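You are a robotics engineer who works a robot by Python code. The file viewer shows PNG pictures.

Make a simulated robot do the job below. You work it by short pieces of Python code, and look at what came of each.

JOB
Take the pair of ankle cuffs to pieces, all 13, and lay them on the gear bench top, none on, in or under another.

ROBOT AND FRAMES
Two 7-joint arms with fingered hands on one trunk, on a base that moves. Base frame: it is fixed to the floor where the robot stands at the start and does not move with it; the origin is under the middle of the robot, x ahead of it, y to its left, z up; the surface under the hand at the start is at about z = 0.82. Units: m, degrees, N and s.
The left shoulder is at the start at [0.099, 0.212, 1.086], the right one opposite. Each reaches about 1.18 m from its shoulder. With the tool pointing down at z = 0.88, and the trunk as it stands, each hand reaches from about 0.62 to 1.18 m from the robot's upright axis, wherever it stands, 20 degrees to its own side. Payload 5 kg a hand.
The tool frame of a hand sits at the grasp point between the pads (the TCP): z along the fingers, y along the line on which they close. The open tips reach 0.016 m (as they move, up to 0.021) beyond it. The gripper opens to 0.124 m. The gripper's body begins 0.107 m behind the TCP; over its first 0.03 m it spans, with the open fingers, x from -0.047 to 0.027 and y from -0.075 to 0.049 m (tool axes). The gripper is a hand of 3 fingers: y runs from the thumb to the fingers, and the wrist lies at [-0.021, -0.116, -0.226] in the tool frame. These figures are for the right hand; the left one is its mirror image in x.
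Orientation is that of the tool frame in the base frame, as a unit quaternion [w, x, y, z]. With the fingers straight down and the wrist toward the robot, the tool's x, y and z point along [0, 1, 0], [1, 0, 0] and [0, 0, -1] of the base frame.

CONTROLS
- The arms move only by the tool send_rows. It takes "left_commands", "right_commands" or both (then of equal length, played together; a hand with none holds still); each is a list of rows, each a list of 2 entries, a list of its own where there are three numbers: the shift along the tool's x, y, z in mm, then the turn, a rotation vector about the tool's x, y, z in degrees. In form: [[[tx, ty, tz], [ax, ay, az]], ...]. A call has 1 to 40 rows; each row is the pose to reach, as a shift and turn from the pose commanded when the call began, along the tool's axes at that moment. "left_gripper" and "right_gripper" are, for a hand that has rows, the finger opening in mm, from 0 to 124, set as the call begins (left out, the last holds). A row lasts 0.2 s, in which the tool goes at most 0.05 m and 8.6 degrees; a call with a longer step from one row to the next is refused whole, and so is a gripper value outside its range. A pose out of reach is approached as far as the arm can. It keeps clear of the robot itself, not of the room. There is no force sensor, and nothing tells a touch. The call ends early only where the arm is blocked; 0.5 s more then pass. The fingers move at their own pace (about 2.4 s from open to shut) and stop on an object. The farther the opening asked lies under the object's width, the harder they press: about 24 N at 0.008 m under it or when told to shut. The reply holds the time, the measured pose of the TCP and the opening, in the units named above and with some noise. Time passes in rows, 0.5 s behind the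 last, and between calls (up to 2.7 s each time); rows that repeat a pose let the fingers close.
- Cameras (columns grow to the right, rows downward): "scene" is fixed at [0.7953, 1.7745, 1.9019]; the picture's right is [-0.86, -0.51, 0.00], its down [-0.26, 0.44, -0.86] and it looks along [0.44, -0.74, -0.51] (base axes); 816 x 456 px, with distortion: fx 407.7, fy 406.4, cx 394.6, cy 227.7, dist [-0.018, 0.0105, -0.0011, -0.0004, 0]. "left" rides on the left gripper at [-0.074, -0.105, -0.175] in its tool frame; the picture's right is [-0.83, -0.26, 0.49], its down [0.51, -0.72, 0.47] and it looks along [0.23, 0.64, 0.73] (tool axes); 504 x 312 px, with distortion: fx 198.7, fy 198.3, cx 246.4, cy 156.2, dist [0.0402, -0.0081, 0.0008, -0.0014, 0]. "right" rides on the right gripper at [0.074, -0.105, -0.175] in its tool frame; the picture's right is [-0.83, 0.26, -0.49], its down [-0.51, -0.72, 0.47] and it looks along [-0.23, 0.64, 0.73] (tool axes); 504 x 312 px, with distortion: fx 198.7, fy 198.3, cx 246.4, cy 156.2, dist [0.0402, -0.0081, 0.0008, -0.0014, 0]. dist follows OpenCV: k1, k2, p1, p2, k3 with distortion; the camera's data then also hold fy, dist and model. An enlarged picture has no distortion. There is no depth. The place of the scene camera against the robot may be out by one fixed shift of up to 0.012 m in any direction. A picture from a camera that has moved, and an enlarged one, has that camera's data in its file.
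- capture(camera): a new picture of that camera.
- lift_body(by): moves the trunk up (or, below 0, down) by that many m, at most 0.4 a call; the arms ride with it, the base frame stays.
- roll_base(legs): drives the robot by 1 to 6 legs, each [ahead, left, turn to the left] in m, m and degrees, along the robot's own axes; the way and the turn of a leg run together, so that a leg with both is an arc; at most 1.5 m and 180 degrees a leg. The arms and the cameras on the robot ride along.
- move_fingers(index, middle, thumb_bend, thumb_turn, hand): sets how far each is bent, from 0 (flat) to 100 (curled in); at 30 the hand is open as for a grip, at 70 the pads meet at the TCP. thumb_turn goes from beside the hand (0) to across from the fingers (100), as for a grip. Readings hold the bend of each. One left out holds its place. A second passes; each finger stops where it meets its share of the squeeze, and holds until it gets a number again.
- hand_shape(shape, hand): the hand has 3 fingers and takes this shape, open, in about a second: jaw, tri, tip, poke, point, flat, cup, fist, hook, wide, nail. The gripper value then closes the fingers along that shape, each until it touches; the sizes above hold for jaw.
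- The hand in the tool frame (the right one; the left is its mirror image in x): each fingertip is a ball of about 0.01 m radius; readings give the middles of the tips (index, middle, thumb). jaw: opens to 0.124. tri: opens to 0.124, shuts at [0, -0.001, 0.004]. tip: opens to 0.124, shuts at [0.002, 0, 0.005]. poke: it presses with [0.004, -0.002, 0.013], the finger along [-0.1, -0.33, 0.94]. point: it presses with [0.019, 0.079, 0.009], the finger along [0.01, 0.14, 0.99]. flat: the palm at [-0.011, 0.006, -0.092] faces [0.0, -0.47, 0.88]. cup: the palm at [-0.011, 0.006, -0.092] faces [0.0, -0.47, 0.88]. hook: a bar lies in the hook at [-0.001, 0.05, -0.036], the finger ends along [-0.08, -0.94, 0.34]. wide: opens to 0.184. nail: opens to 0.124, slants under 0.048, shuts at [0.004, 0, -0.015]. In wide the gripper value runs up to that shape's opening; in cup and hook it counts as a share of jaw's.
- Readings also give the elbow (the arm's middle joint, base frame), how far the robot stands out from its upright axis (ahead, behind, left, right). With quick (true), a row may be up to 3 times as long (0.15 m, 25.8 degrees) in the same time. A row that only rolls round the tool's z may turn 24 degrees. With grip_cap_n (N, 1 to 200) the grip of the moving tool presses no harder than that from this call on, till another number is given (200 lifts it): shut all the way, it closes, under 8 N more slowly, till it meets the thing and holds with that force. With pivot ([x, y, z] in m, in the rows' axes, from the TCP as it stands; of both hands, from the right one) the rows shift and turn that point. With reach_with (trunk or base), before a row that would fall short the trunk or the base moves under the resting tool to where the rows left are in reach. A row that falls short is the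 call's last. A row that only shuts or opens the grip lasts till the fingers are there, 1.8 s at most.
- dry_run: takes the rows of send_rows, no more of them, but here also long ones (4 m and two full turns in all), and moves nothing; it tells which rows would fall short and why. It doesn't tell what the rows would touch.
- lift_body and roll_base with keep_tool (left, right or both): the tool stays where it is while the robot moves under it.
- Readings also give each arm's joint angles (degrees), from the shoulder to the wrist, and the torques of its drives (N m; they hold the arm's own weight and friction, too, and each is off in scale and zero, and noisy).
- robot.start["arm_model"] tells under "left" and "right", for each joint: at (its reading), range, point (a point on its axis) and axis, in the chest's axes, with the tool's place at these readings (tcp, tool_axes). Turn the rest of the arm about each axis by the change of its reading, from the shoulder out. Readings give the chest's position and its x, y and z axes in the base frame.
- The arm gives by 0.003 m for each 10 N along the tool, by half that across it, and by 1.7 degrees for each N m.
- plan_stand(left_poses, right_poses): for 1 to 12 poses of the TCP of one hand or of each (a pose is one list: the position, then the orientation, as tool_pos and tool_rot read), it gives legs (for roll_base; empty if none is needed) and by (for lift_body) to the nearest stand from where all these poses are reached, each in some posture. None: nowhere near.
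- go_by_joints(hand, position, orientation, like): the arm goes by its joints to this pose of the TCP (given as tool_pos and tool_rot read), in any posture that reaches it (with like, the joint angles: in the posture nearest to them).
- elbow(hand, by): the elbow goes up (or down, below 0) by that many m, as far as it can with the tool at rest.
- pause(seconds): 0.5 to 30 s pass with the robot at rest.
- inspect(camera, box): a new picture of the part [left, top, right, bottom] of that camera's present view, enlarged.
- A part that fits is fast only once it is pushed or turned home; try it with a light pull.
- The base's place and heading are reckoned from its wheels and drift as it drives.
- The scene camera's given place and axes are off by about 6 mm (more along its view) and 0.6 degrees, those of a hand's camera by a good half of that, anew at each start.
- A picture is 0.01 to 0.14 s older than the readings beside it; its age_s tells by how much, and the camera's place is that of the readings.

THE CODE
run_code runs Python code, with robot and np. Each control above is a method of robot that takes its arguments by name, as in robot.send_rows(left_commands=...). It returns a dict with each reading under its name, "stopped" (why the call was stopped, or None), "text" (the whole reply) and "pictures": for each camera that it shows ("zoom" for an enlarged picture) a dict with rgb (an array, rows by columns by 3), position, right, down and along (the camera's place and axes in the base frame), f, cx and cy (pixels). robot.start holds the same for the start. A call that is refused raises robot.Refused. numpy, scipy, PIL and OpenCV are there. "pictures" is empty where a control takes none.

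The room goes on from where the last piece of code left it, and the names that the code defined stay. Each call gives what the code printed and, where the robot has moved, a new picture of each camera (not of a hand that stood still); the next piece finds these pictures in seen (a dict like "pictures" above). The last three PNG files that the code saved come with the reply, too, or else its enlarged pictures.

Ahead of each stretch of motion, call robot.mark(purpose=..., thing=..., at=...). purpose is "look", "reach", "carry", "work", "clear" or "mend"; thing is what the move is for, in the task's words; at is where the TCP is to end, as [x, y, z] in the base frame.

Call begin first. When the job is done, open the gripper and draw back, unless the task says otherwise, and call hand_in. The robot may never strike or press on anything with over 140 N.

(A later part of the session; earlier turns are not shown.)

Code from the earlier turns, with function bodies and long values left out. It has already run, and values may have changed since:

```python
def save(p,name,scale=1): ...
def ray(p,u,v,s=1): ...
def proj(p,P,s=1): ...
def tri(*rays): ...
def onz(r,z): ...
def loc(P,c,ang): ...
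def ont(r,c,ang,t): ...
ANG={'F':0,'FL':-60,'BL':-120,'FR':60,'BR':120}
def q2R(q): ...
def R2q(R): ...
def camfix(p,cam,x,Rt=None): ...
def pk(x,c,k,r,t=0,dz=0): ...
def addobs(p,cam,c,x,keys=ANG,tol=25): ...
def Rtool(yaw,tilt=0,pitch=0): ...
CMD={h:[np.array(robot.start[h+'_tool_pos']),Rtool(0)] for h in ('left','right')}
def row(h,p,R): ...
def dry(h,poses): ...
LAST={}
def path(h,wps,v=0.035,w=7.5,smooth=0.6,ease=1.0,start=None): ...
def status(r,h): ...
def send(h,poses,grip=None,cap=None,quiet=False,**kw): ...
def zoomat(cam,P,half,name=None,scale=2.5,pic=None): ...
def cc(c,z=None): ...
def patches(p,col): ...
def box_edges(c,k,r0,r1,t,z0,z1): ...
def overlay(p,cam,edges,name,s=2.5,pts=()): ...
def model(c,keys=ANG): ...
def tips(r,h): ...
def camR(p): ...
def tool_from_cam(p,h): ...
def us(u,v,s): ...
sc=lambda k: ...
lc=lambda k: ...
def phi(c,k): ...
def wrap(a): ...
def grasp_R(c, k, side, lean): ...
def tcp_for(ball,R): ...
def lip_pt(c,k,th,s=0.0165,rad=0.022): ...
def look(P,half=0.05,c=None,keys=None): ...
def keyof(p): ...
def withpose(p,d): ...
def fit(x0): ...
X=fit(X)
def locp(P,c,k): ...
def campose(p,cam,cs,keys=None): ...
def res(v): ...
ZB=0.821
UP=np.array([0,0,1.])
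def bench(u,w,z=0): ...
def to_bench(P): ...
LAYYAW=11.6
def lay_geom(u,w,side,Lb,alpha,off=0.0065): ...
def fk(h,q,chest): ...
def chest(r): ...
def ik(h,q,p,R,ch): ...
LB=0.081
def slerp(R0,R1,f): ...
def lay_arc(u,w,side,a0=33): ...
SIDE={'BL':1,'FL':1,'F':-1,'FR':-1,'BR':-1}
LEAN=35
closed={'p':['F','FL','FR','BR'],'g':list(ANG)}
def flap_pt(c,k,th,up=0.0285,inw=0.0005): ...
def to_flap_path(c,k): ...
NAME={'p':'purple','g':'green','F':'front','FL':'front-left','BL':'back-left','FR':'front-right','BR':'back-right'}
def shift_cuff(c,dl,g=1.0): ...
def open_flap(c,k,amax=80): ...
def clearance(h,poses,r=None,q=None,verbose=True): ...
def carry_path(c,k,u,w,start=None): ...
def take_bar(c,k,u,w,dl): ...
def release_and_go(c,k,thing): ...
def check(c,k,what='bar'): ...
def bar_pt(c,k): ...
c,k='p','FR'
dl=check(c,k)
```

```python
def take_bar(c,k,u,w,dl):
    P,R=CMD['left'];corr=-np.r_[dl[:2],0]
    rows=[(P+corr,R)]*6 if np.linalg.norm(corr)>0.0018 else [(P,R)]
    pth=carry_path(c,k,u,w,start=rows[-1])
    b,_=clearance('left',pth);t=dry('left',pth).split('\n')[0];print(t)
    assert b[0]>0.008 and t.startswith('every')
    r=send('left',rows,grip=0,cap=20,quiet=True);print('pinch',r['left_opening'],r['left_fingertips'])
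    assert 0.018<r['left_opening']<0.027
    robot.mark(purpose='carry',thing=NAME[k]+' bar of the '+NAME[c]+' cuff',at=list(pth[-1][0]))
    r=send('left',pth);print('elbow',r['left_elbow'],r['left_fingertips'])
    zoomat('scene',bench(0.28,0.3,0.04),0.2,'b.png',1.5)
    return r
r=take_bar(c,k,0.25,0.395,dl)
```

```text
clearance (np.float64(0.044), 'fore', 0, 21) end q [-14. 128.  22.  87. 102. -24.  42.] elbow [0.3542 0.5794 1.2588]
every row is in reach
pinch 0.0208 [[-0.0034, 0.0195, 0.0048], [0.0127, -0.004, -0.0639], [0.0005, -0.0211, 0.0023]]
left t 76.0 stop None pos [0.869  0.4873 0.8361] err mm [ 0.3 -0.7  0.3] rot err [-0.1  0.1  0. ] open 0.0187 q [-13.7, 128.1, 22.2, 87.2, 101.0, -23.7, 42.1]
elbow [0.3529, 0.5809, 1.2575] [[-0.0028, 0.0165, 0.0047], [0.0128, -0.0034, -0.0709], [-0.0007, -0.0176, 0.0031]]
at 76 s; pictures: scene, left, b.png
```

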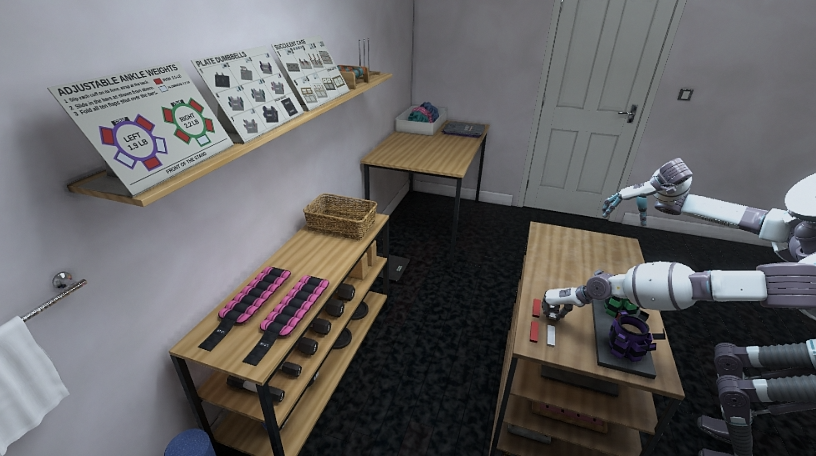

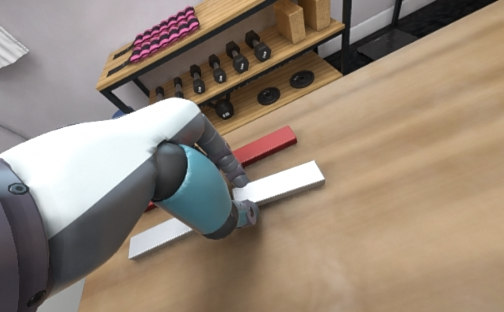

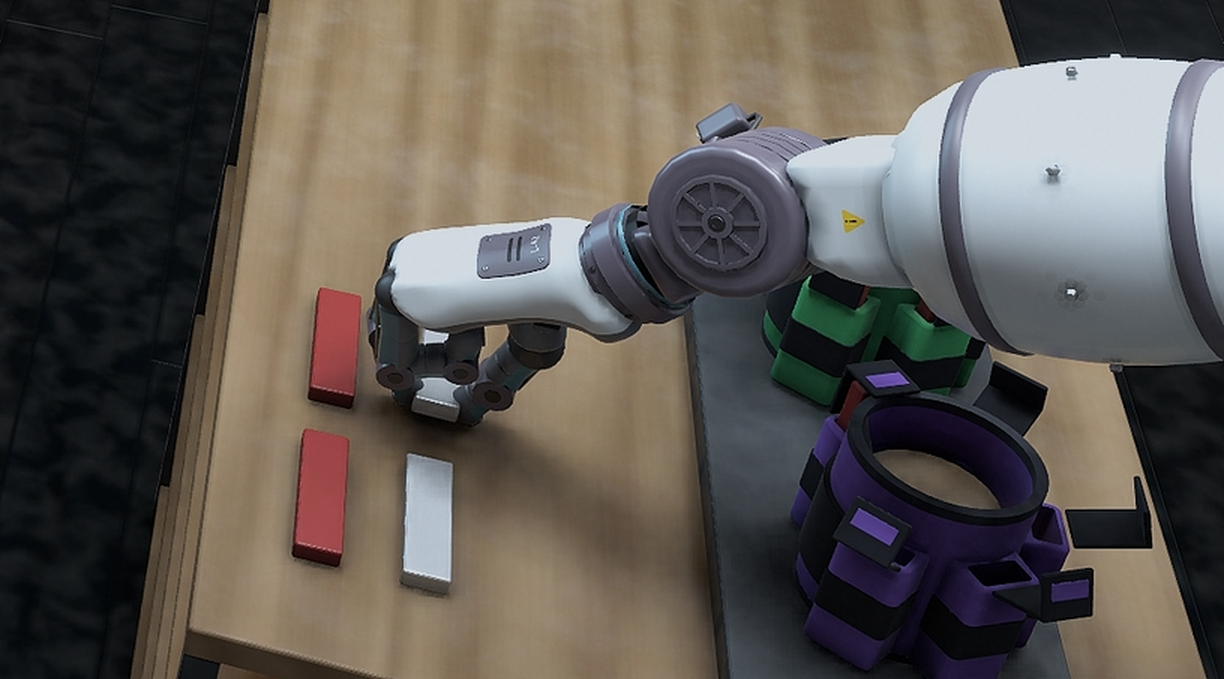

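```python
ONSTAND={'p':True,'g':True}
def dist_cuff(P,c_):
    dd=P-cc(c_);ds=[np.hypot(max(0,np.hypot(*dd[:2])-0.048),max(0,dd[2]+0.002))]
    for kk in ANG:
        l=locp(P,c_,kk)/1000;rm=0.067 if kk in closed[c_] else 0.099
        ds.append(np.linalg.norm([max(0,0.04-l[0],l[0]-rm),max(0,abs(l[1])-0.015),max(0,l[2]-0.002)]))
    return min(ds)
def clearance(h,poses,r=None,q=None,verbose=True,fingers=''):
    r=r or LAST['r'];ch=chest(r);q=r[h+'_joint angles'] if q is None else q;best=(9,)
    sx=1 if h=='left' else -1
    for i,(p,R) in enumerate(poses):
        q=ik(h,q,p,R,ch);pts=fk(h,q,ch)[2]
        T=lambda v:p+R@(np.array(v)*[sx,1,1])
        S=[('fore',pts[3]+(pts[5]-pts[3])*f,0.075 if f<.75 else 0.055) for f in np.linspace(0,1,9)]
        S+=[('cam',T([-0.074,-0.105,-0.18]),0.025),('palm',T([0.01,-0.06,-0.135]),0.04),('palm2',T([0.008,0.01,-0.11]),0.035),('flange',T([0.018,-0.085,-0.175]),0.04)]
        Fg=[('thDIP',T([0,-0.04,-0.018]),0.012),('thmid',T([0,-0.046,-0.04]),0.012),('thMCP',T([0,-0.05,-0.063]),0.016),('ixDIP',T([0,0.035,-0.016]),0.011),('ixPIP',T([0,0.042,-0.045]),0.012),('midPIP',T([0.022,0.033,-0.045]),0.012)]
        for n,P,rad in S+Fg:
            ds=[dist_cuff(P,c_)-rad if ONSTAND[c_] and (rad>0.02 or c_ in fingers) else 9 for c_ in 'pg']
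            b=to_bench(P);ds.append(np.linalg.norm([max(0,-b[0],b[0]-0.965),max(0,-b[1],b[1]-0.516),max(0,b[2])])-rad if rad>0.02 else 9)
            if min(ds)<best[0]: best=(round(float(min(ds)),3),n,int(np.argmin(ds)),i)
    if verbose: print('clearance',best,'end q',np.round(q),'elbow',pts[3])
    return best,q
def lay_arc(u,w,side,a0=33):
    out=[];Rl=Rtool(LAYYAW,(45-LEAN)*side)
    for a in np.linspace(a0,86,8):
        b=lay_geom(u,w,side,LB,a,0.005)
        b[2]=max(b[2]-0.001,ZB+0.011)
        out.append((tcp_for(b,Rl),Rl,0.016))
    return out
def carry_path(c,k,u,w,start=None):
    side=SIDE[k];P0,R0=start or CMD['left']
    arc=lay_arc(u,w,side);Pt,Rl=arc[0][:2]
    top=P0+UP*0.118
    mid=top*0.4+Pt*0.6;mid[2]=top[2]
    if to_bench(mid)[1]<0.27:
        f=(0.27-to_bench(top)[1])/(to_bench(Pt)[1]-to_bench(top)[1]);mid=top+(Pt-top)*min(f,0.9);mid[2]=top[2]
    return path('left',[(P0+UP*0.015,R0,0.014),(P0+UP*0.085,R0,0.03),(top,R0,0.03),(mid,slerp(R0,Rl,0.72)),(Pt+UP*0.04,Rl)]+[(arc[0][0],arc[0][1],0.022)]+arc[1:],v=0.04,w=8,smooth=0.5,ease=1.5,start=(P0,R0))
def preview(c,k,u,w,amax):
    other='g' if c=='p' else 'p'
    pth=to_flap_path(c,k);b,q=clearance('left',pth,fingers=other)
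    R=pth[-1][1];b,q=clearance('left',[(tcp_for(flap_pt(c,k,th),R),R) for th in np.linspace(0,amax,5)]+[(tcp_for(bar_pt(c,k),R),R)],q=q,fingers=other)
    b,q=clearance('left',carry_path(c,k,u,w,start=(tcp_for(bar_pt(c,k),R),R)),q=q,fingers=other)
c,k='p','BR'
for LEAN in (35,28):
    print(LEAN);preview(c,k,0.124,0.337,70)
```

```text
35
clearance (0.042, 'thMCP', 1, 13) end q [  7. 158.   3. 113.  91. -64.  83.] elbow [0.3429 0.3942 1.4574]
clearance (0.012, 'thmid', 1, 4) end q [  7. 157.   2. 114.  89. -64.  85.] elbow [0.3453 0.3991 1.4533]
clearance (0.014, 'palm', 0, 20) end q [ -2. 114.  14.  90. 105. -27.  26.] elbow [0.2532 0.6449 1.227 ]
28
clearance (0.049, 'thmid', 1, 12) end q [ 10. 154.   3. 115.  89. -61.  85.] elbow [0.3175 0.4227 1.4582]
clearance (0.017, 'thmid', 1, 4) end q [ 10. 153.   2. 116.  87. -60.  87.] elbow [0.3193 0.428  1.4541]
clearance (0.013, 'palm', 0, 20) end q [ -5. 110.  20.  87. 114. -29.  17.] elbow [0.2394 0.6582 1.1966]
at 76 s; pictures: none, as the robot has not moved
```

```python
LEAN=28
r=release_and_go(c,k,'front-right bar of the purple cuff')
dl=check(c,k,'flap')
```

```text
clearance (0.071, 'palm2', 0, 12) end q [ 10. 154.   3. 115.  89. -61.  85.] elbow [0.3175 0.4227 1.4582]
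every row is in reach 13
left t 81.0 stop None pos [0.6663 0.4797 0.9539] err mm [ 0.5 -0.1 -0.1] rot err [-0.  -0.1 -0. ] open 0.0425 q [5.0, 133.0, 21.3, 114.7, 76.9, -83.2, 82.5]
cuff shift by scene []
tips r,t,dz [array([64.1, 30.6, -6.8]), array([ 62.9, -31.7,  -5.5])]
tool - wanted [ 0.4  0.3 -0. ]
at 81 s; pictures: scene, left, a.png, b.png
```

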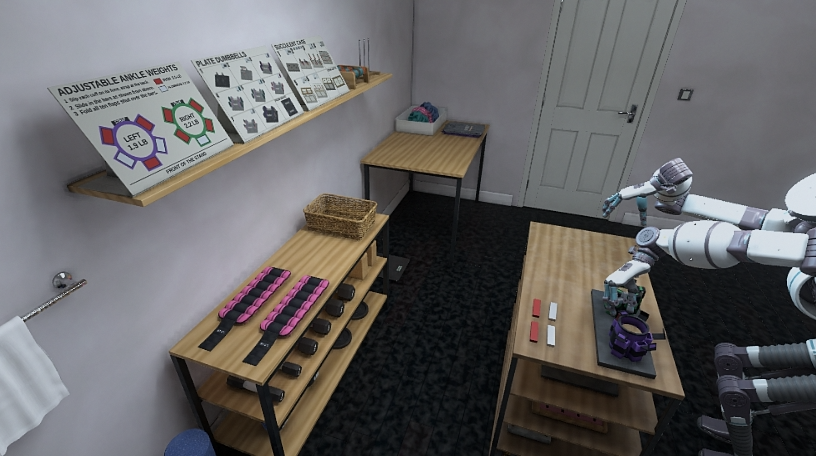

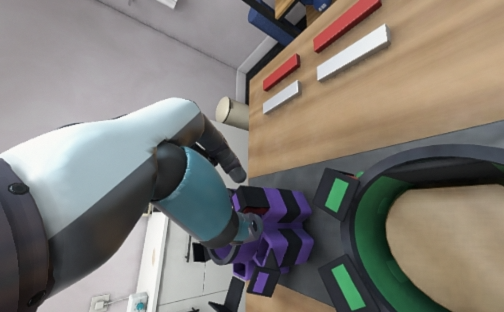

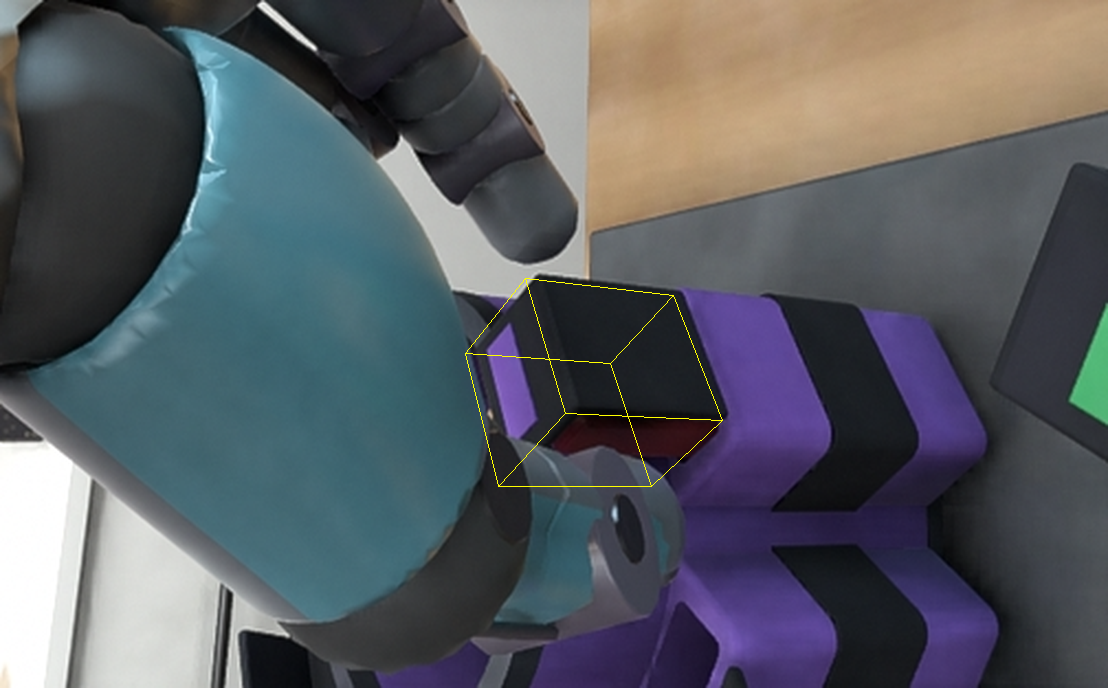

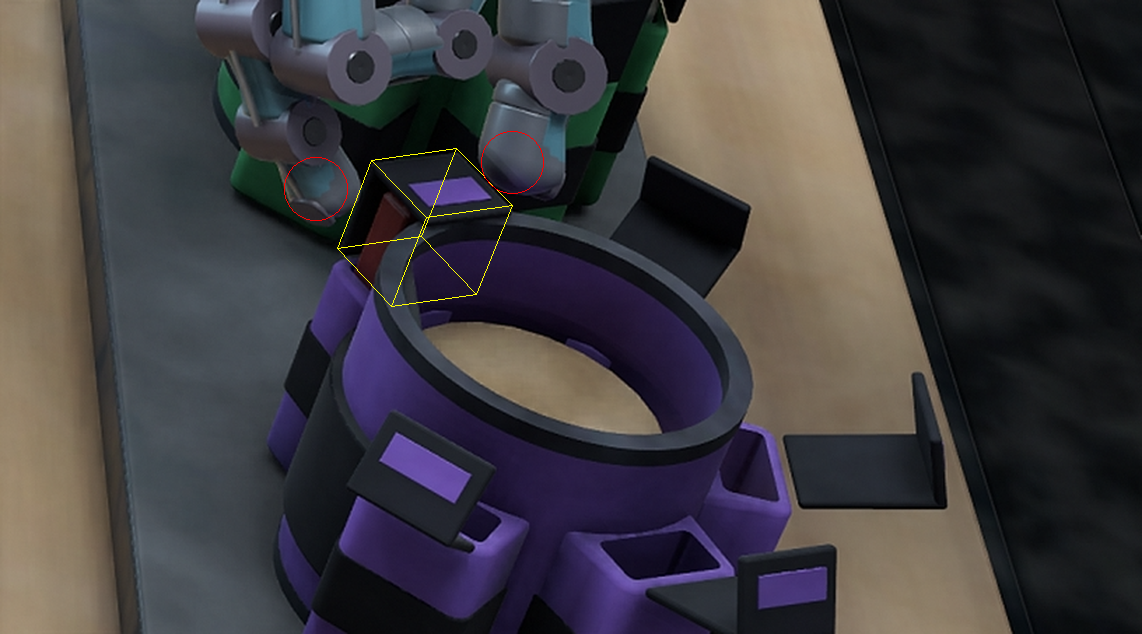

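```python
r=open_flap(c,k,70)
dl=check(c,k)
```

```text
pinch 0.0257
left t 84.4 stop None pos [0.6833 0.4587 0.9371] err mm [-0.5 -0.8  1.3] rot err [-0.  -0.1 -0. ] open 0.0258 q [-0.8, 133.5, 26.7, 113.0, 76.0, -85.2, 84.3]
elbow [0.3295, 0.5481, 1.3403]
left t 87.0 stop None pos [0.6588 0.486  0.9397] err mm [-0.  -1.6 -0.3] rot err [-0.1 -0.2 -0. ] open 0.0408 q [3.4, 129.1, 23.6, 115.9, 73.7, -85.9, 82.6]
cuff shift by scene []
tips r,t,dz [array([ 55.3,  28.6, -21.6]), array([ 54.7, -30.8, -19.4])]
tool - wanted [-0.2 -1.8 -0.4]
at 87 s; pictures: scene, left, a.png, b.png
```

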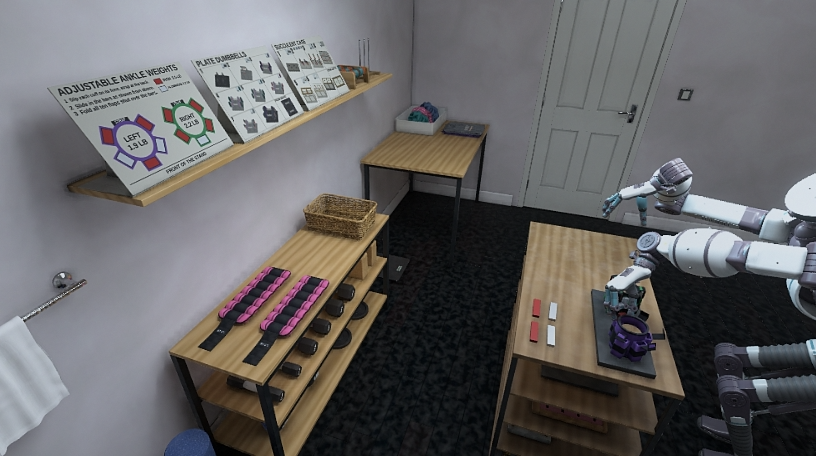

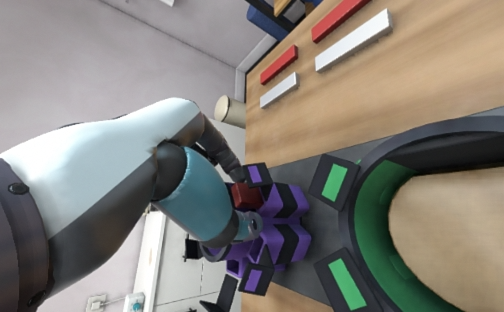

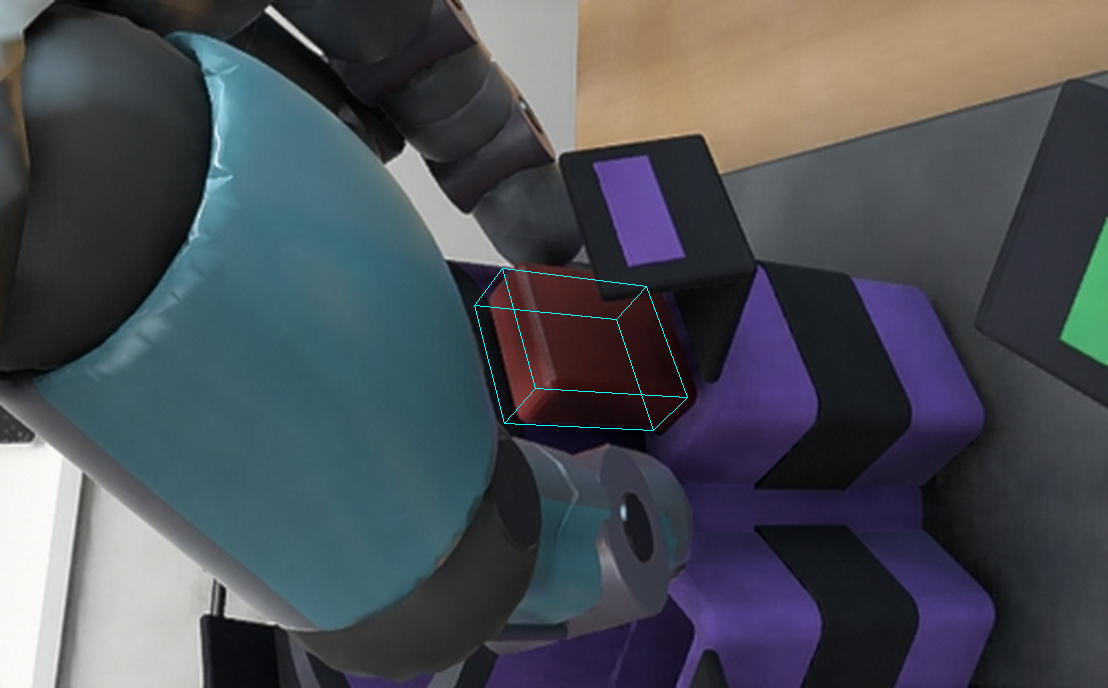

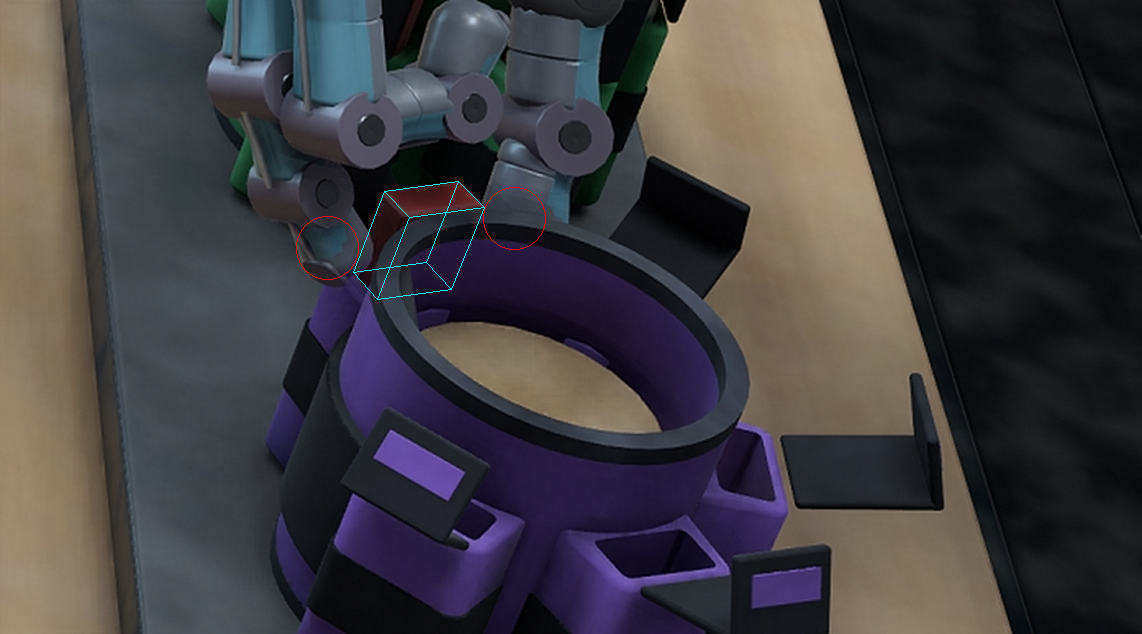

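```python
r=take_bar(c,k,0.124,0.338,np.zeros(3))
```

```text
clearance (0.014, 'palm', 0, 20) end q [-13. 105.  34.  87. 106. -34.  20.] elbow [0.228  0.6685 1.1569]
every row is in reach
pinch 0.0234 [[-0.0031, 0.0198, 0.0048], [0.0121, -0.0052, -0.06], [0.0002, -0.0213, 0.0036]]
left t 93.1 stop None pos [0.7879 0.5981 0.8366] err mm [ 0.4 -2.3  1.1] rot err [ 0.2  0.1 -0. ] open 0.0229 q [-12.7, 105.4, 33.2, 86.8, 106.2, -34.3, 19.8]
elbow [0.2294, 0.6662, 1.157] [[-0.002, 0.0189, 0.0038], [0.0125, -0.0034, -0.0714], [-0.0013, -0.0199, 0.0027]]
at 93 s; pictures: scene, left, b.png
```

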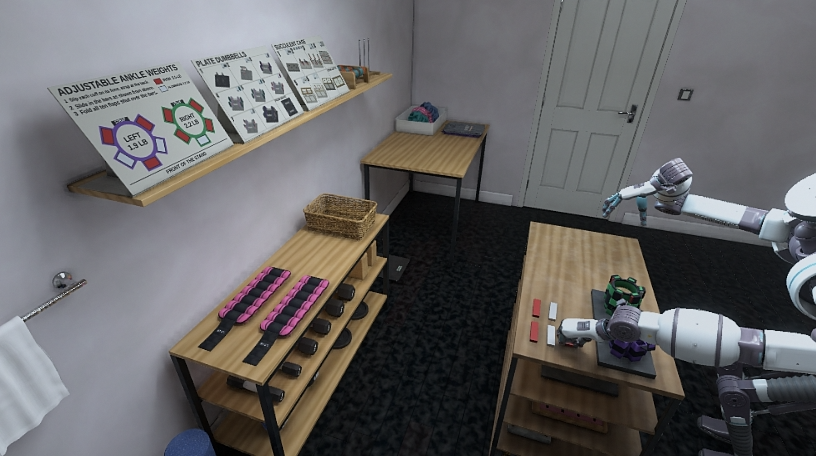

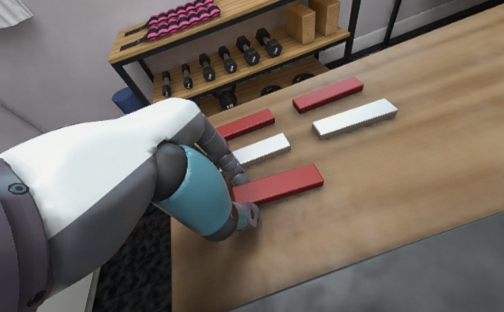

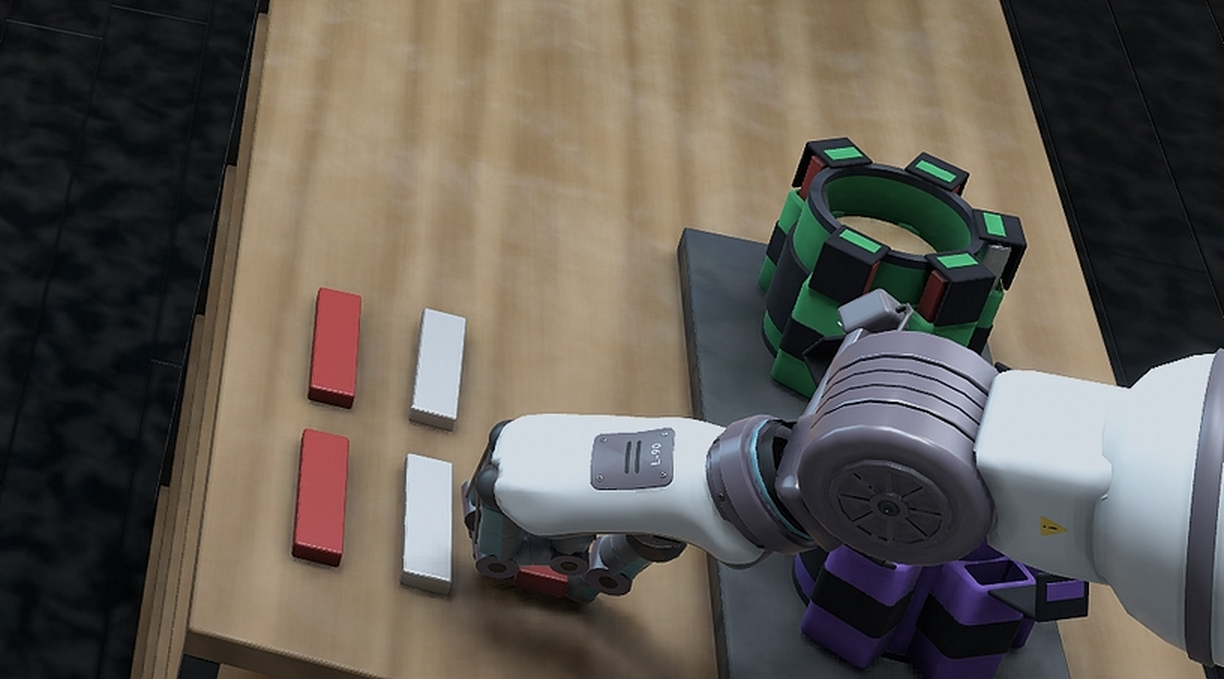

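```python
for k,u,w in (('BL',0.375,0.455),('FL',0.375,0.395)):
  for LEAN in (35,28,22):
    print(k,LEAN);preview('g',k,u,w,70)
```

```text
BL 35
clearance (0.016, 'palm', 0, 0) end q [ -8. 100.  43. 103. 133. -50.  -1.] elbow [0.195  0.6778 1.1459]
clearance (0.002, 'thmid', 0, 4) end q [ -9. 100.  43. 104. 132. -48.  -1.] elbow [0.1953 0.678  1.1438]
clearance (0.035, 'thMCP', 0, 0) end q [-24. 154.  29.  78.  87. -40.  64.] elbow [0.4923 0.4075 1.2787]
BL 28
clearance (0.016, 'palm', 0, 0) end q [ -5. 101.  42. 105. 124. -49.   3.] elbow [0.1936 0.6771 1.1532]
clearance (0.007, 'thmid', 0, 4) end q [ -6. 101.  41. 107. 123. -47.   4.] elbow [0.1942 0.6773 1.1513]
clearance (0.038, 'thmid', 0, 0) end q [-25. 156.  31.  77.  83. -46.  64.] elbow [0.502  0.3908 1.2749]
BL 22
clearance (0.016, 'palm', 0, 0) end q [ -2. 101.  40. 108. 116. -49.   7.] elbow [0.1934 0.6761 1.1604]
clearance (0.011, 'thDIP', 0, 4) end q [ -3. 101.  40. 109. 115. -47.   8.] elbow [0.1943 0.6761 1.1588]
clearance (0.039, 'thmid', 0, 0) end q [-26. 158.  31.  76.  81. -51.  63.] elbow [0.5106 0.3753 1.2703]
FL 35
clearance (0.009, 'midPIP', 0, 14) end q [ 12.  82.  34. 139.  55. -70. 102.] elbow [0.1072 0.6881 1.0299]
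clearance (-0.011, 'midPIP', 0, 4) end q [ 13.  84.  30. 139.  52. -68. 105.] elbow [0.1151 0.6893 1.0442]
clearance (0.01, 'midPIP', 0, 0) end q [-23. 146.  37.  90.  74. -48.  72.] elbow [0.4621 0.4643 1.2717]
FL 28
clearance (0.015, 'palm', 0, 0) end q [ 13.  89.  32. 138.  58. -73. 102.] elbow [0.1307 0.6903 1.0825]
clearance (-0.006, 'midPIP', 0, 4) end q [ 13.  92.  29. 138.  56. -71. 106.] elbow [0.1399 0.6894 1.1013]
clearance (0.016, 'midPIP', 0, 0) end q [-23. 149.  37.  90.  72. -53.  71.] elbow [0.4752 0.4415 1.2752]
FL 22
clearance (0.015, 'palm', 0, 0) end q [ 14.  95.  31. 137.  61. -75. 103.] elbow [0.1511 0.6864 1.1305]
clearance (-0.001, 'midPIP', 0, 4) end q [ 13.  98.  29. 137.  59. -72. 106.] elbow [0.1617 0.6829 1.1503]
clearance (0.021, 'midPIP', 0, 0) end q [-24. 152.  36.  89.  72. -58.  70.] elbow [0.4864 0.4209 1.2765]
at 93 s; pictures: none, as the robot has not moved
```

```python
Rg=Rtool(-18.4);Pg=cc('p')+UP*(-0.015)+Rg[:,1]*0.001
P0,R0=CMD['left']
p1=path('left',[(P0+UP*0.075,R0)],v=0.03)
p2=path('left',[(P0+UP*0.15,slerp(R0,Rg,0.4)),(Pg+UP*0.06,Rg),(Pg,Rg,0.018)],v=0.035,smooth=0.8,ease=1.5,start=p1[-1])
b,q=clearance('left',p1+p2,fingers='g')
def cuff_carry(h,Pg,Rg,dest,Rd,via):
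    end=dest.copy();end[2]=Pg[2]-0.0215
    top=Pg+UP*0.125
    vv=[(np.r_[v[:2],top[2]],slerp(Rg,Rd,f)) for v,f in via]
    return path(h,[(Pg+UP*0.015,Rg,0.01),(Pg+UP*0.095,Rg,0.022),(top,Rg,0.03)]+vv+[(end+UP*0.06,Rd),(end+UP*0.012,Rd,0.022),(end,Rd,0.008)],v=0.04,smooth=0.6,ease=1.5,start=(Pg,Rg))
Rd=Rtool(-62)
p3=cuff_carry('left',Pg,Rg,bench(0.70,0.385),Rd,[(bench(0.33,0.33),0.5),(bench(0.56,0.385),1.0)])
print(len(p1),len(p2),len(p3))
b,q2=clearance('left',p3,q=q,fingers='g')
print(dry('left',p2[::3]+p3).split('\n')[0])
# distance to the idle right hand
rr=LAST['r'];Rr=q2R(rr['right_tool_rot']);pr=np.array(rr['right_tool_pos'])
RP=np.array([pr+Rr@np.array(v) for v in ([0,0.075,0],[0,0.07,-0.09],[0,-0.07,0],[0,0,-0.12],[0.074,-0.105,-0.175],[-0.021,-0.116,-0.226])])
qq=q;m=9
for p,R in p3:
    qq=ik('left',qq,p,R,chest(rr));pts=fk('left',qq,chest(rr))[2]
    LP=[(pts[3]+(pts[5]-pts[3])*f,0.075) for f in np.linspace(0,1,8)]+[(p,0.1),(p+R@np.array([-0.074,-0.105,-0.175]),0.025),(p+R@np.array([0,0,-0.12]),0.07)]
    m=min(m,min(np.linalg.norm(RP-a,axis=1).min()-rad-0.03 for a,rad in LP))
print('to right hand',m)
```

```text
clearance (0.017, 'palm', 0, 0) end q [ 12.  83.  39. 113.  89. -70.   1.] elbow [0.1088 0.689  1.0387]
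4 13 28
clearance (0.066, 'palm2', 0, 0) end q [-36. 160.  61.  61. 138. -48. -38.] elbow [0.5419 0.3465 1.2119]
left hand would fall short: row 25, 26, 27, 28, 29, 30, 31, 32, 33 (row 25: joint 2 at its end (1 is at the shoulder); short by 0.006 m and 0.0 degrees; another posture of the arm reaches the last pose; with reach_with the robot looks for a place from which the rows are in reach)
to right hand 0.012048908318553299
at 93 s; pictures: scene
```

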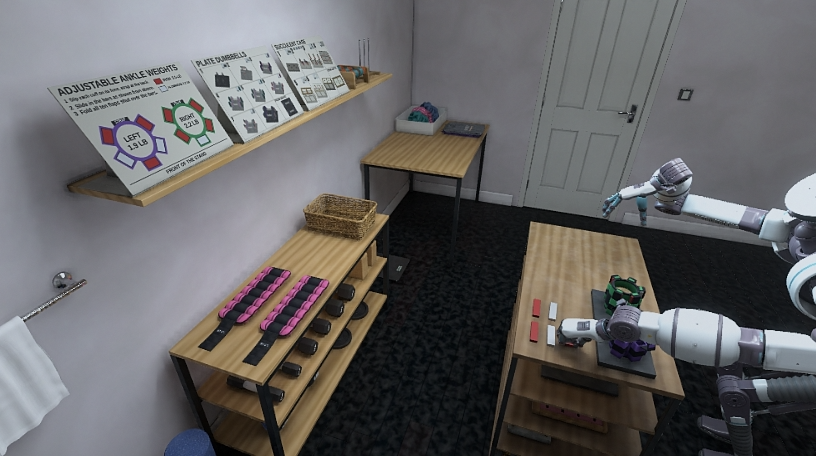

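```python
for uu,yaw in ((0.45,-18.4),(0.47,-40)):
    Rd=Rtool(yaw)
    p3=cuff_carry('left',Pg,Rg,bench(uu,0.385),Rd,[(bench(0.33,0.33),0.7)])
    clearance('left',p3,q=q,fingers='g');print(uu,yaw,dry('left',p2[::3]+p3).split('\n')[0])
c='g'
for k,s in (('BR',-1),('FR',-1),('F',1),('FL',1),('BL',1)):
  for ln in (35,22,10):
    R=grasp_R(c,k,s,ln);P=tcp_for(flap_pt(c,k,0),R)
    t=dry('right',[(P+UP*.06,R),(P,R),(tcp_for(flap_pt(c,k,75),R),R),(tcp_for(bar_pt(c,k),R),R),(tcp_for(bar_pt(c,k),R)+UP*.118,R)]).split('\n')[0]
    print(k,ln,t[:160])
    if t.startswith('every'): break
for u,w in ((0.66,0.455),(0.66,0.395),(0.79,0.455),(0.79,0.395),(0.66,0.335),(0.79,0.335)):
  for s in (1,-1):
    LEAN=35;arc=lay_arc(u,w,s)
    print(u,w,s,dry('right',[(arc[0][0]+UP*.1,arc[0][1]),arc[0][:2],arc[-1][:2]]).split('\n')[0][:140])
```

```text
clearance (0.066, 'palm2', 0, 0) end q [-19. 139.  43.  88. 105. -35.  21.] elbow [0.4254 0.5057 1.2787]
0.45 -18.4 every row is in reach
clearance (0.066, 'palm2', 0, 0) end q [-26. 138.  51.  81. 125. -39. -17.] elbow [0.4414 0.5089 1.2428]
0.47 -40 every row is in reach
BR 35 every row is in reach
FR 35 every row is in reach
F 35 every row is in reach
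FL 35 every row is in reach
BL 35 right hand would fall short: row 1, 2, 3, 4, 5 (row 1: joint 2, 6 at its end (1 is at the shoulder); short by 0.064 m and 7.0 degrees; no clear posture reaches 
BL 22 right hand would fall short: row 1, 2, 3, 4, 5 (row 1: joint 2 at its end (1 is at the shoulder); short by 0.032 m and 2.0 degrees; no clear posture reaches the
BL 10 right hand would fall short: row 3 (row 3: joint 2 at its end (1 is at the shoulder); short by 0.021 m and 0.0 degrees; another posture of the arm reaches the l
0.66 0.455 1 every row is in reach
0.66 0.455 -1 every row is in reach
0.66 0.395 1 every row is in reach
0.66 0.395 -1 every row is in reach
0.79 0.455 1 every row is in reach
0.79 0.455 -1 every row is in reach
0.79 0.395 1 every row is in reach
0.79 0.395 -1 every row is in reach
0.66 0.335 1 every row is in reach
0.66 0.335 -1 every row is in reach
0.79 0.335 1 every row is in reach
0.79 0.335 -1 every row is in reach
at 93 s; pictures: scene
```

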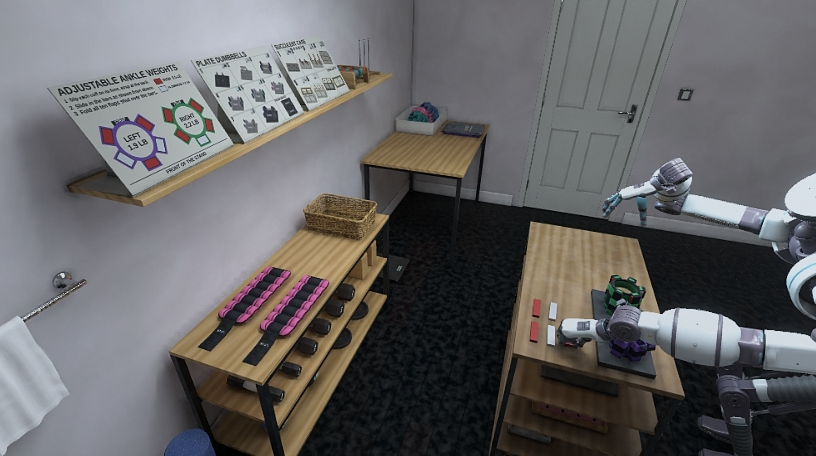

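```python
robot.mark(purpose='clear',thing='back-right bar of the purple cuff',at=list(p1[-1][0]))
send('left',[tuple(CMD['left'])]*2+p1,grip=35,quiet=True)
robot.mark(purpose='reach',thing='purple cuff',at=list(Pg))
p2=path('left',[(P0+UP*0.15,slerp(R0,Rg,0.4)),(Pg+UP*0.06,Rg),(Pg,Rg,0.016)],v=0.028,smooth=0.8,ease=1.5)
r=send('left',p2,grip=116);print(r['left_fingertips'])
def circ(c,rad,dz,n=36):
    P=[cc(c)+np.array([rad*np.cos(a),rad*np.sin(a),dz]) for a in np.linspace(0,2*np.pi,n+1)]
    return list(zip(P[:-1],P[1:]))
zl=zoomat('left',cc('p'),0.085);zs=zoomat('scene',cc('p'),0.1)
overlay(zl,'left',[('yellow',circ('p',0.047,-0.0028))],'a.png',2.2,tips(r,'left'));overlay(zs,'scene',[('yellow',circ('p',0.047,-0.0028))],'b.png',1.5,tips(r,'left'))
```

```text
left t 99.0 stop None pos [0.6224 0.5291 0.9391] err mm [-0.9  0.7 -1.9] rot err [ 0.  -0.3  0.2] open 0.1136 q [10.2, 82.8, 41.2, 112.9, 89.8, -69.4, 0.4]
[[0.0003, 0.0648, 0.0042], [0.0133, -0.0046, -0.0562], [0.0001, -0.0692, 0.0016]]
at 99 s; pictures: scene, left, a.png, b.png
```

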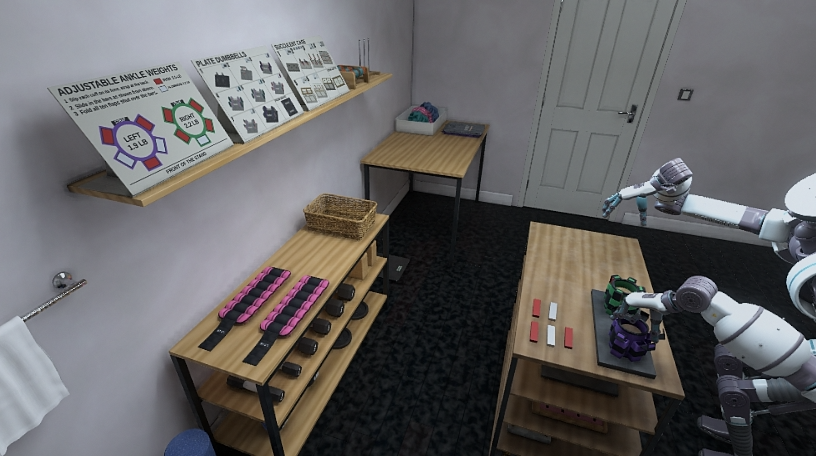

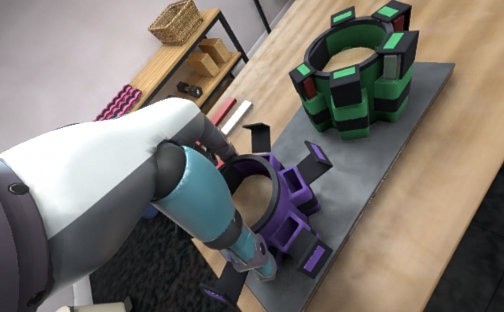

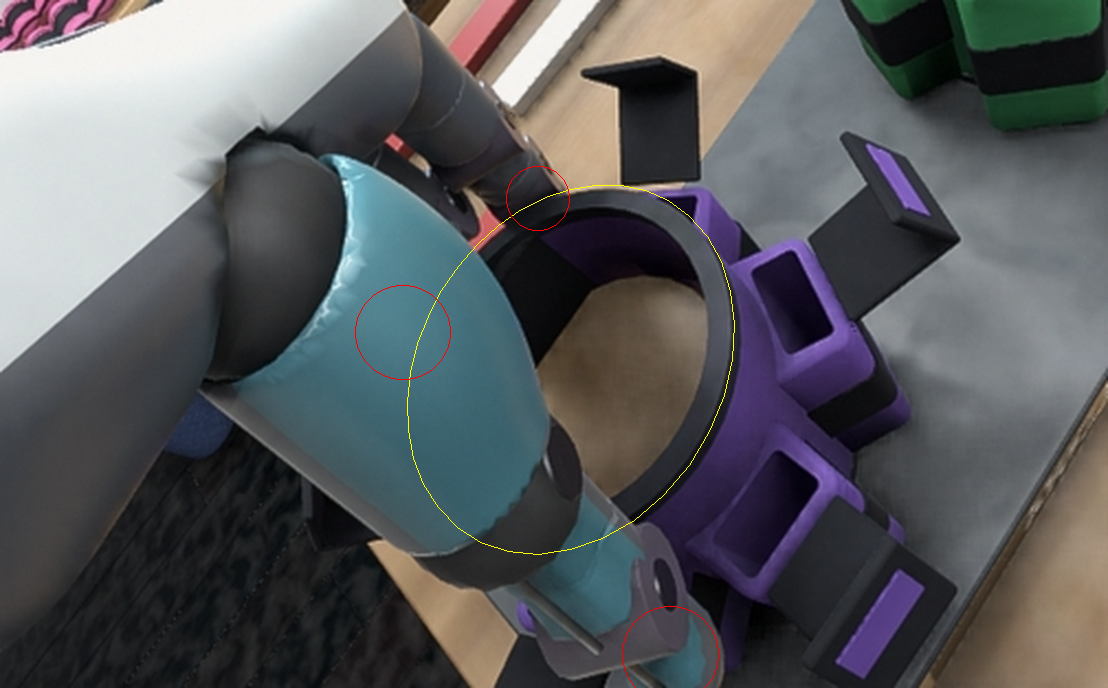

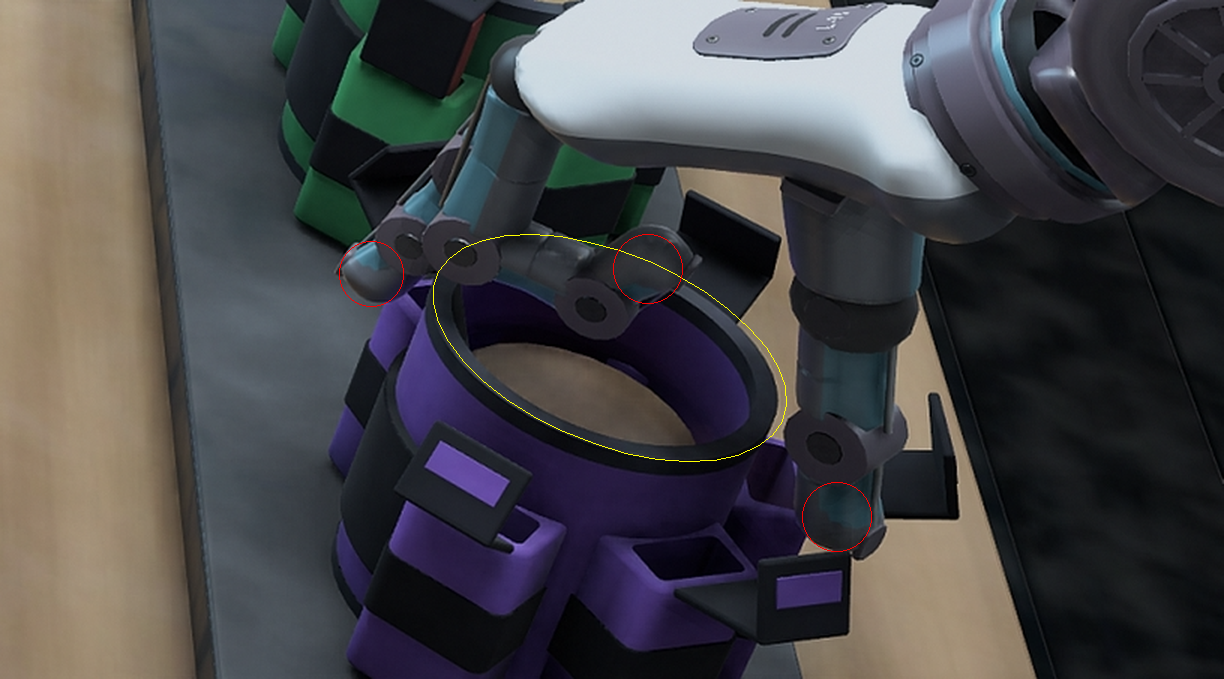

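```python
r=send('left',[tuple(CMD['left'])],grip=0,cap=18);print(r['left_fingertips'])
robot.mark(purpose='carry',thing='purple cuff',at=list(bench(0.46,0.385,0.098)))
assert 0.08<r['left_opening']<0.108
r=send('left',path('left',[(Pg+UP*0.015,Rg,0.008),(Pg+UP*0.11,Rg,0.02)],ease=1.5));print(r['left_fingertips'],r['left_joint torques'])
zl=zoomat('left',CMD['left'][0]-UP*0.04,0.11,'a.png',2);zs=zoomat('scene',CMD['left'][0]-UP*0.09,0.15,'b.png',1.6)
```

```text
left t 101.1 stop None pos [0.6227 0.5291 0.9396] err mm [-0.6  0.7 -1.4] rot err [ 0.  -0.3  0.2] open 0.0998 q [10.2, 82.9, 41.2, 112.8, 89.8, -69.4, 0.4]
[[0.0003, 0.0577, 0.0068], [0.0134, -0.005, -0.0644], [-0.0001, -0.0527, 0.0031]]
left t 103.4 stop None pos [0.622  0.5284 1.0497] err mm [-1.3 -0.  -1.3] rot err [-0.1 -0.2  0.2] open 0.0996 q [16.0, 89.3, 45.0, 108.8, 97.0, -76.6, 1.6]
[[0.0003, 0.0577, 0.0068], [0.0132, -0.0028, -0.0717], [-0.0001, -0.0527, 0.0031]] [17.63, 33.1, 19.03, -0.97, 0.06, 1.14, 0.35]
at 103 s; pictures: scene, left, a.png, b.png
```

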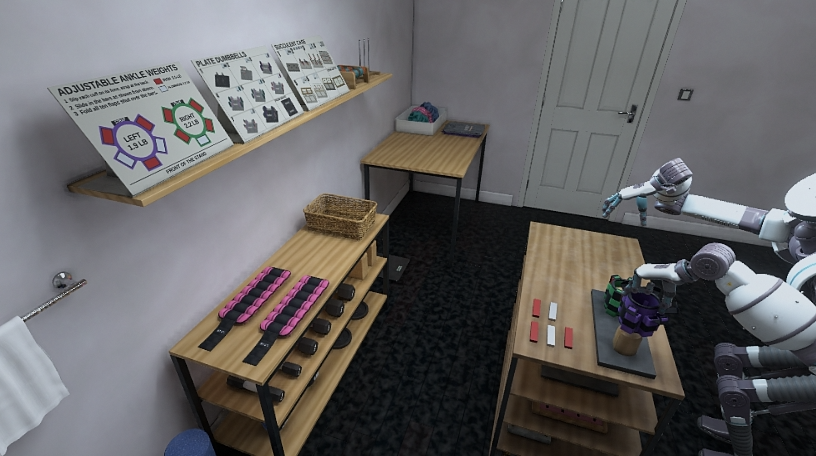

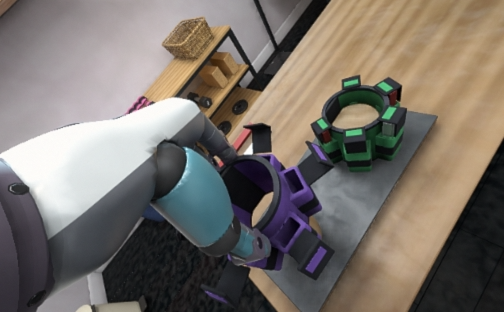

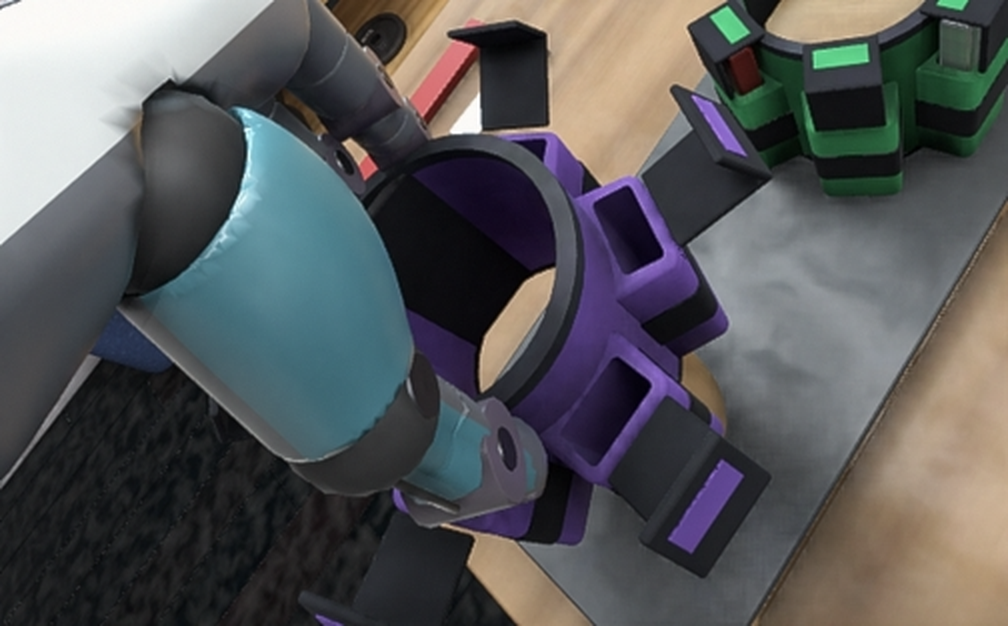

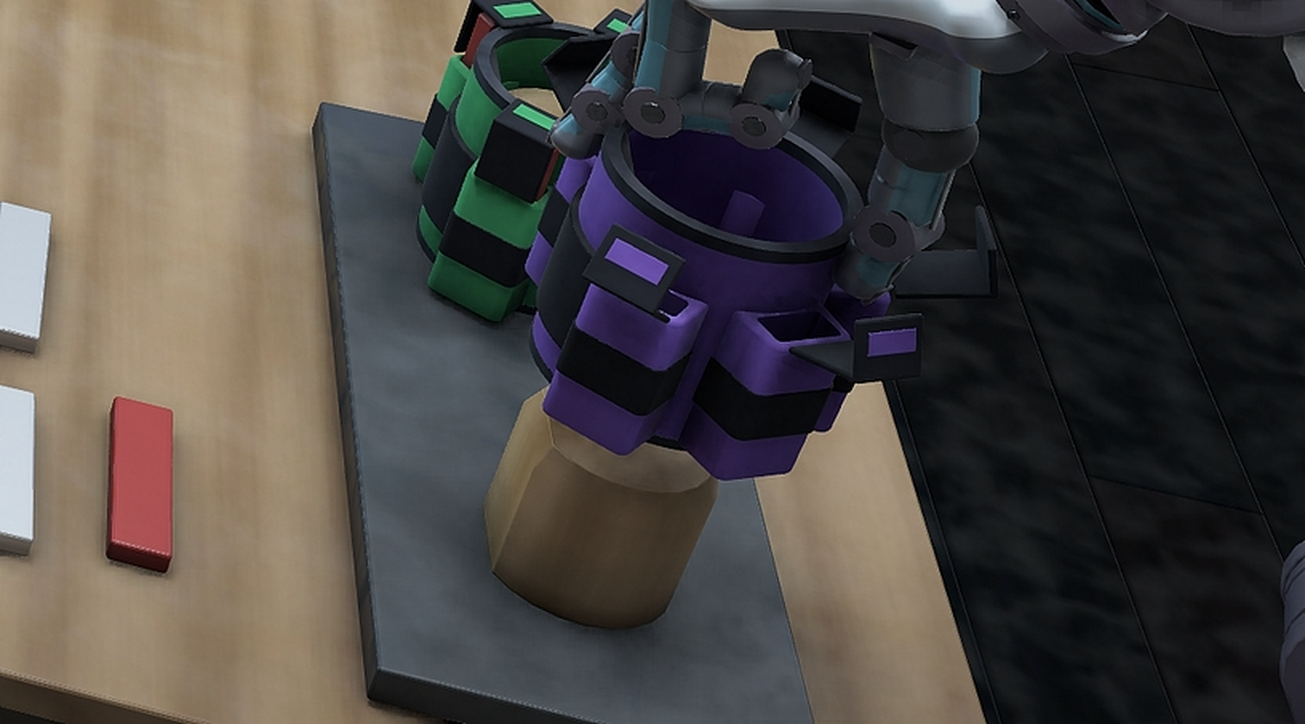

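```python
Rd=Rtool(-30);end=bench(0.47,0.385);end[2]=Pg[2]-0.0212
zt_=Pg[2]+0.122
def at(u,w,z): P=bench(u,w);P[2]=z;return P
p3=path('left',[(at(0.19,0.28,zt_),slerp(Rg,Rd,0.3)),(at(0.34,0.375,zt_-0.01),slerp(Rg,Rd,0.7)),(end+UP*0.07,Rd),(end+UP*0.012,Rd,0.022),(end,Rd,0.007)],v=0.035,smooth=0.8,ease=2)
ONSTAND['p']=False
clearance('left',p3,fingers='g');t=dry('left',p3).split('\n')[0];print(t,len(p3));assert t.startswith('every')
r=send('left',p3);print(r['left_fingertips'],r['left_joint torques'])
zl=zoomat('left',CMD['left'][0]-UP*0.04,0.11,'a.png',2);zs=zoomat('scene',CMD['left'][0]-UP*0.05,0.12,'b.png',1.6)
```

```text
clearance (0.132, 'palm', 1, 19) end q [-22. 139.  46.  84. 116. -35.   1.] elbow [0.4366 0.5031 1.2639]
every row is in reach 20
left t 107.9 stop None pos [0.9089 0.2369 0.9191] err mm [-0.7 -2.1 -0.7] rot err [ 0.2 -0.  -0. ] open 0.1009 q [-23.6, 138.9, 48.1, 84.4, 114.5, -36.2, 1.8]
[[-0.0005, 0.0555, 0.0064], [0.0132, -0.0028, -0.0717], [0.0, -0.0549, 0.0039]] [43.47, 8.52, 18.27, -7.77, -0.03, 1.26, 0.51]
at 108 s; pictures: scene, left, a.png, b.png
```

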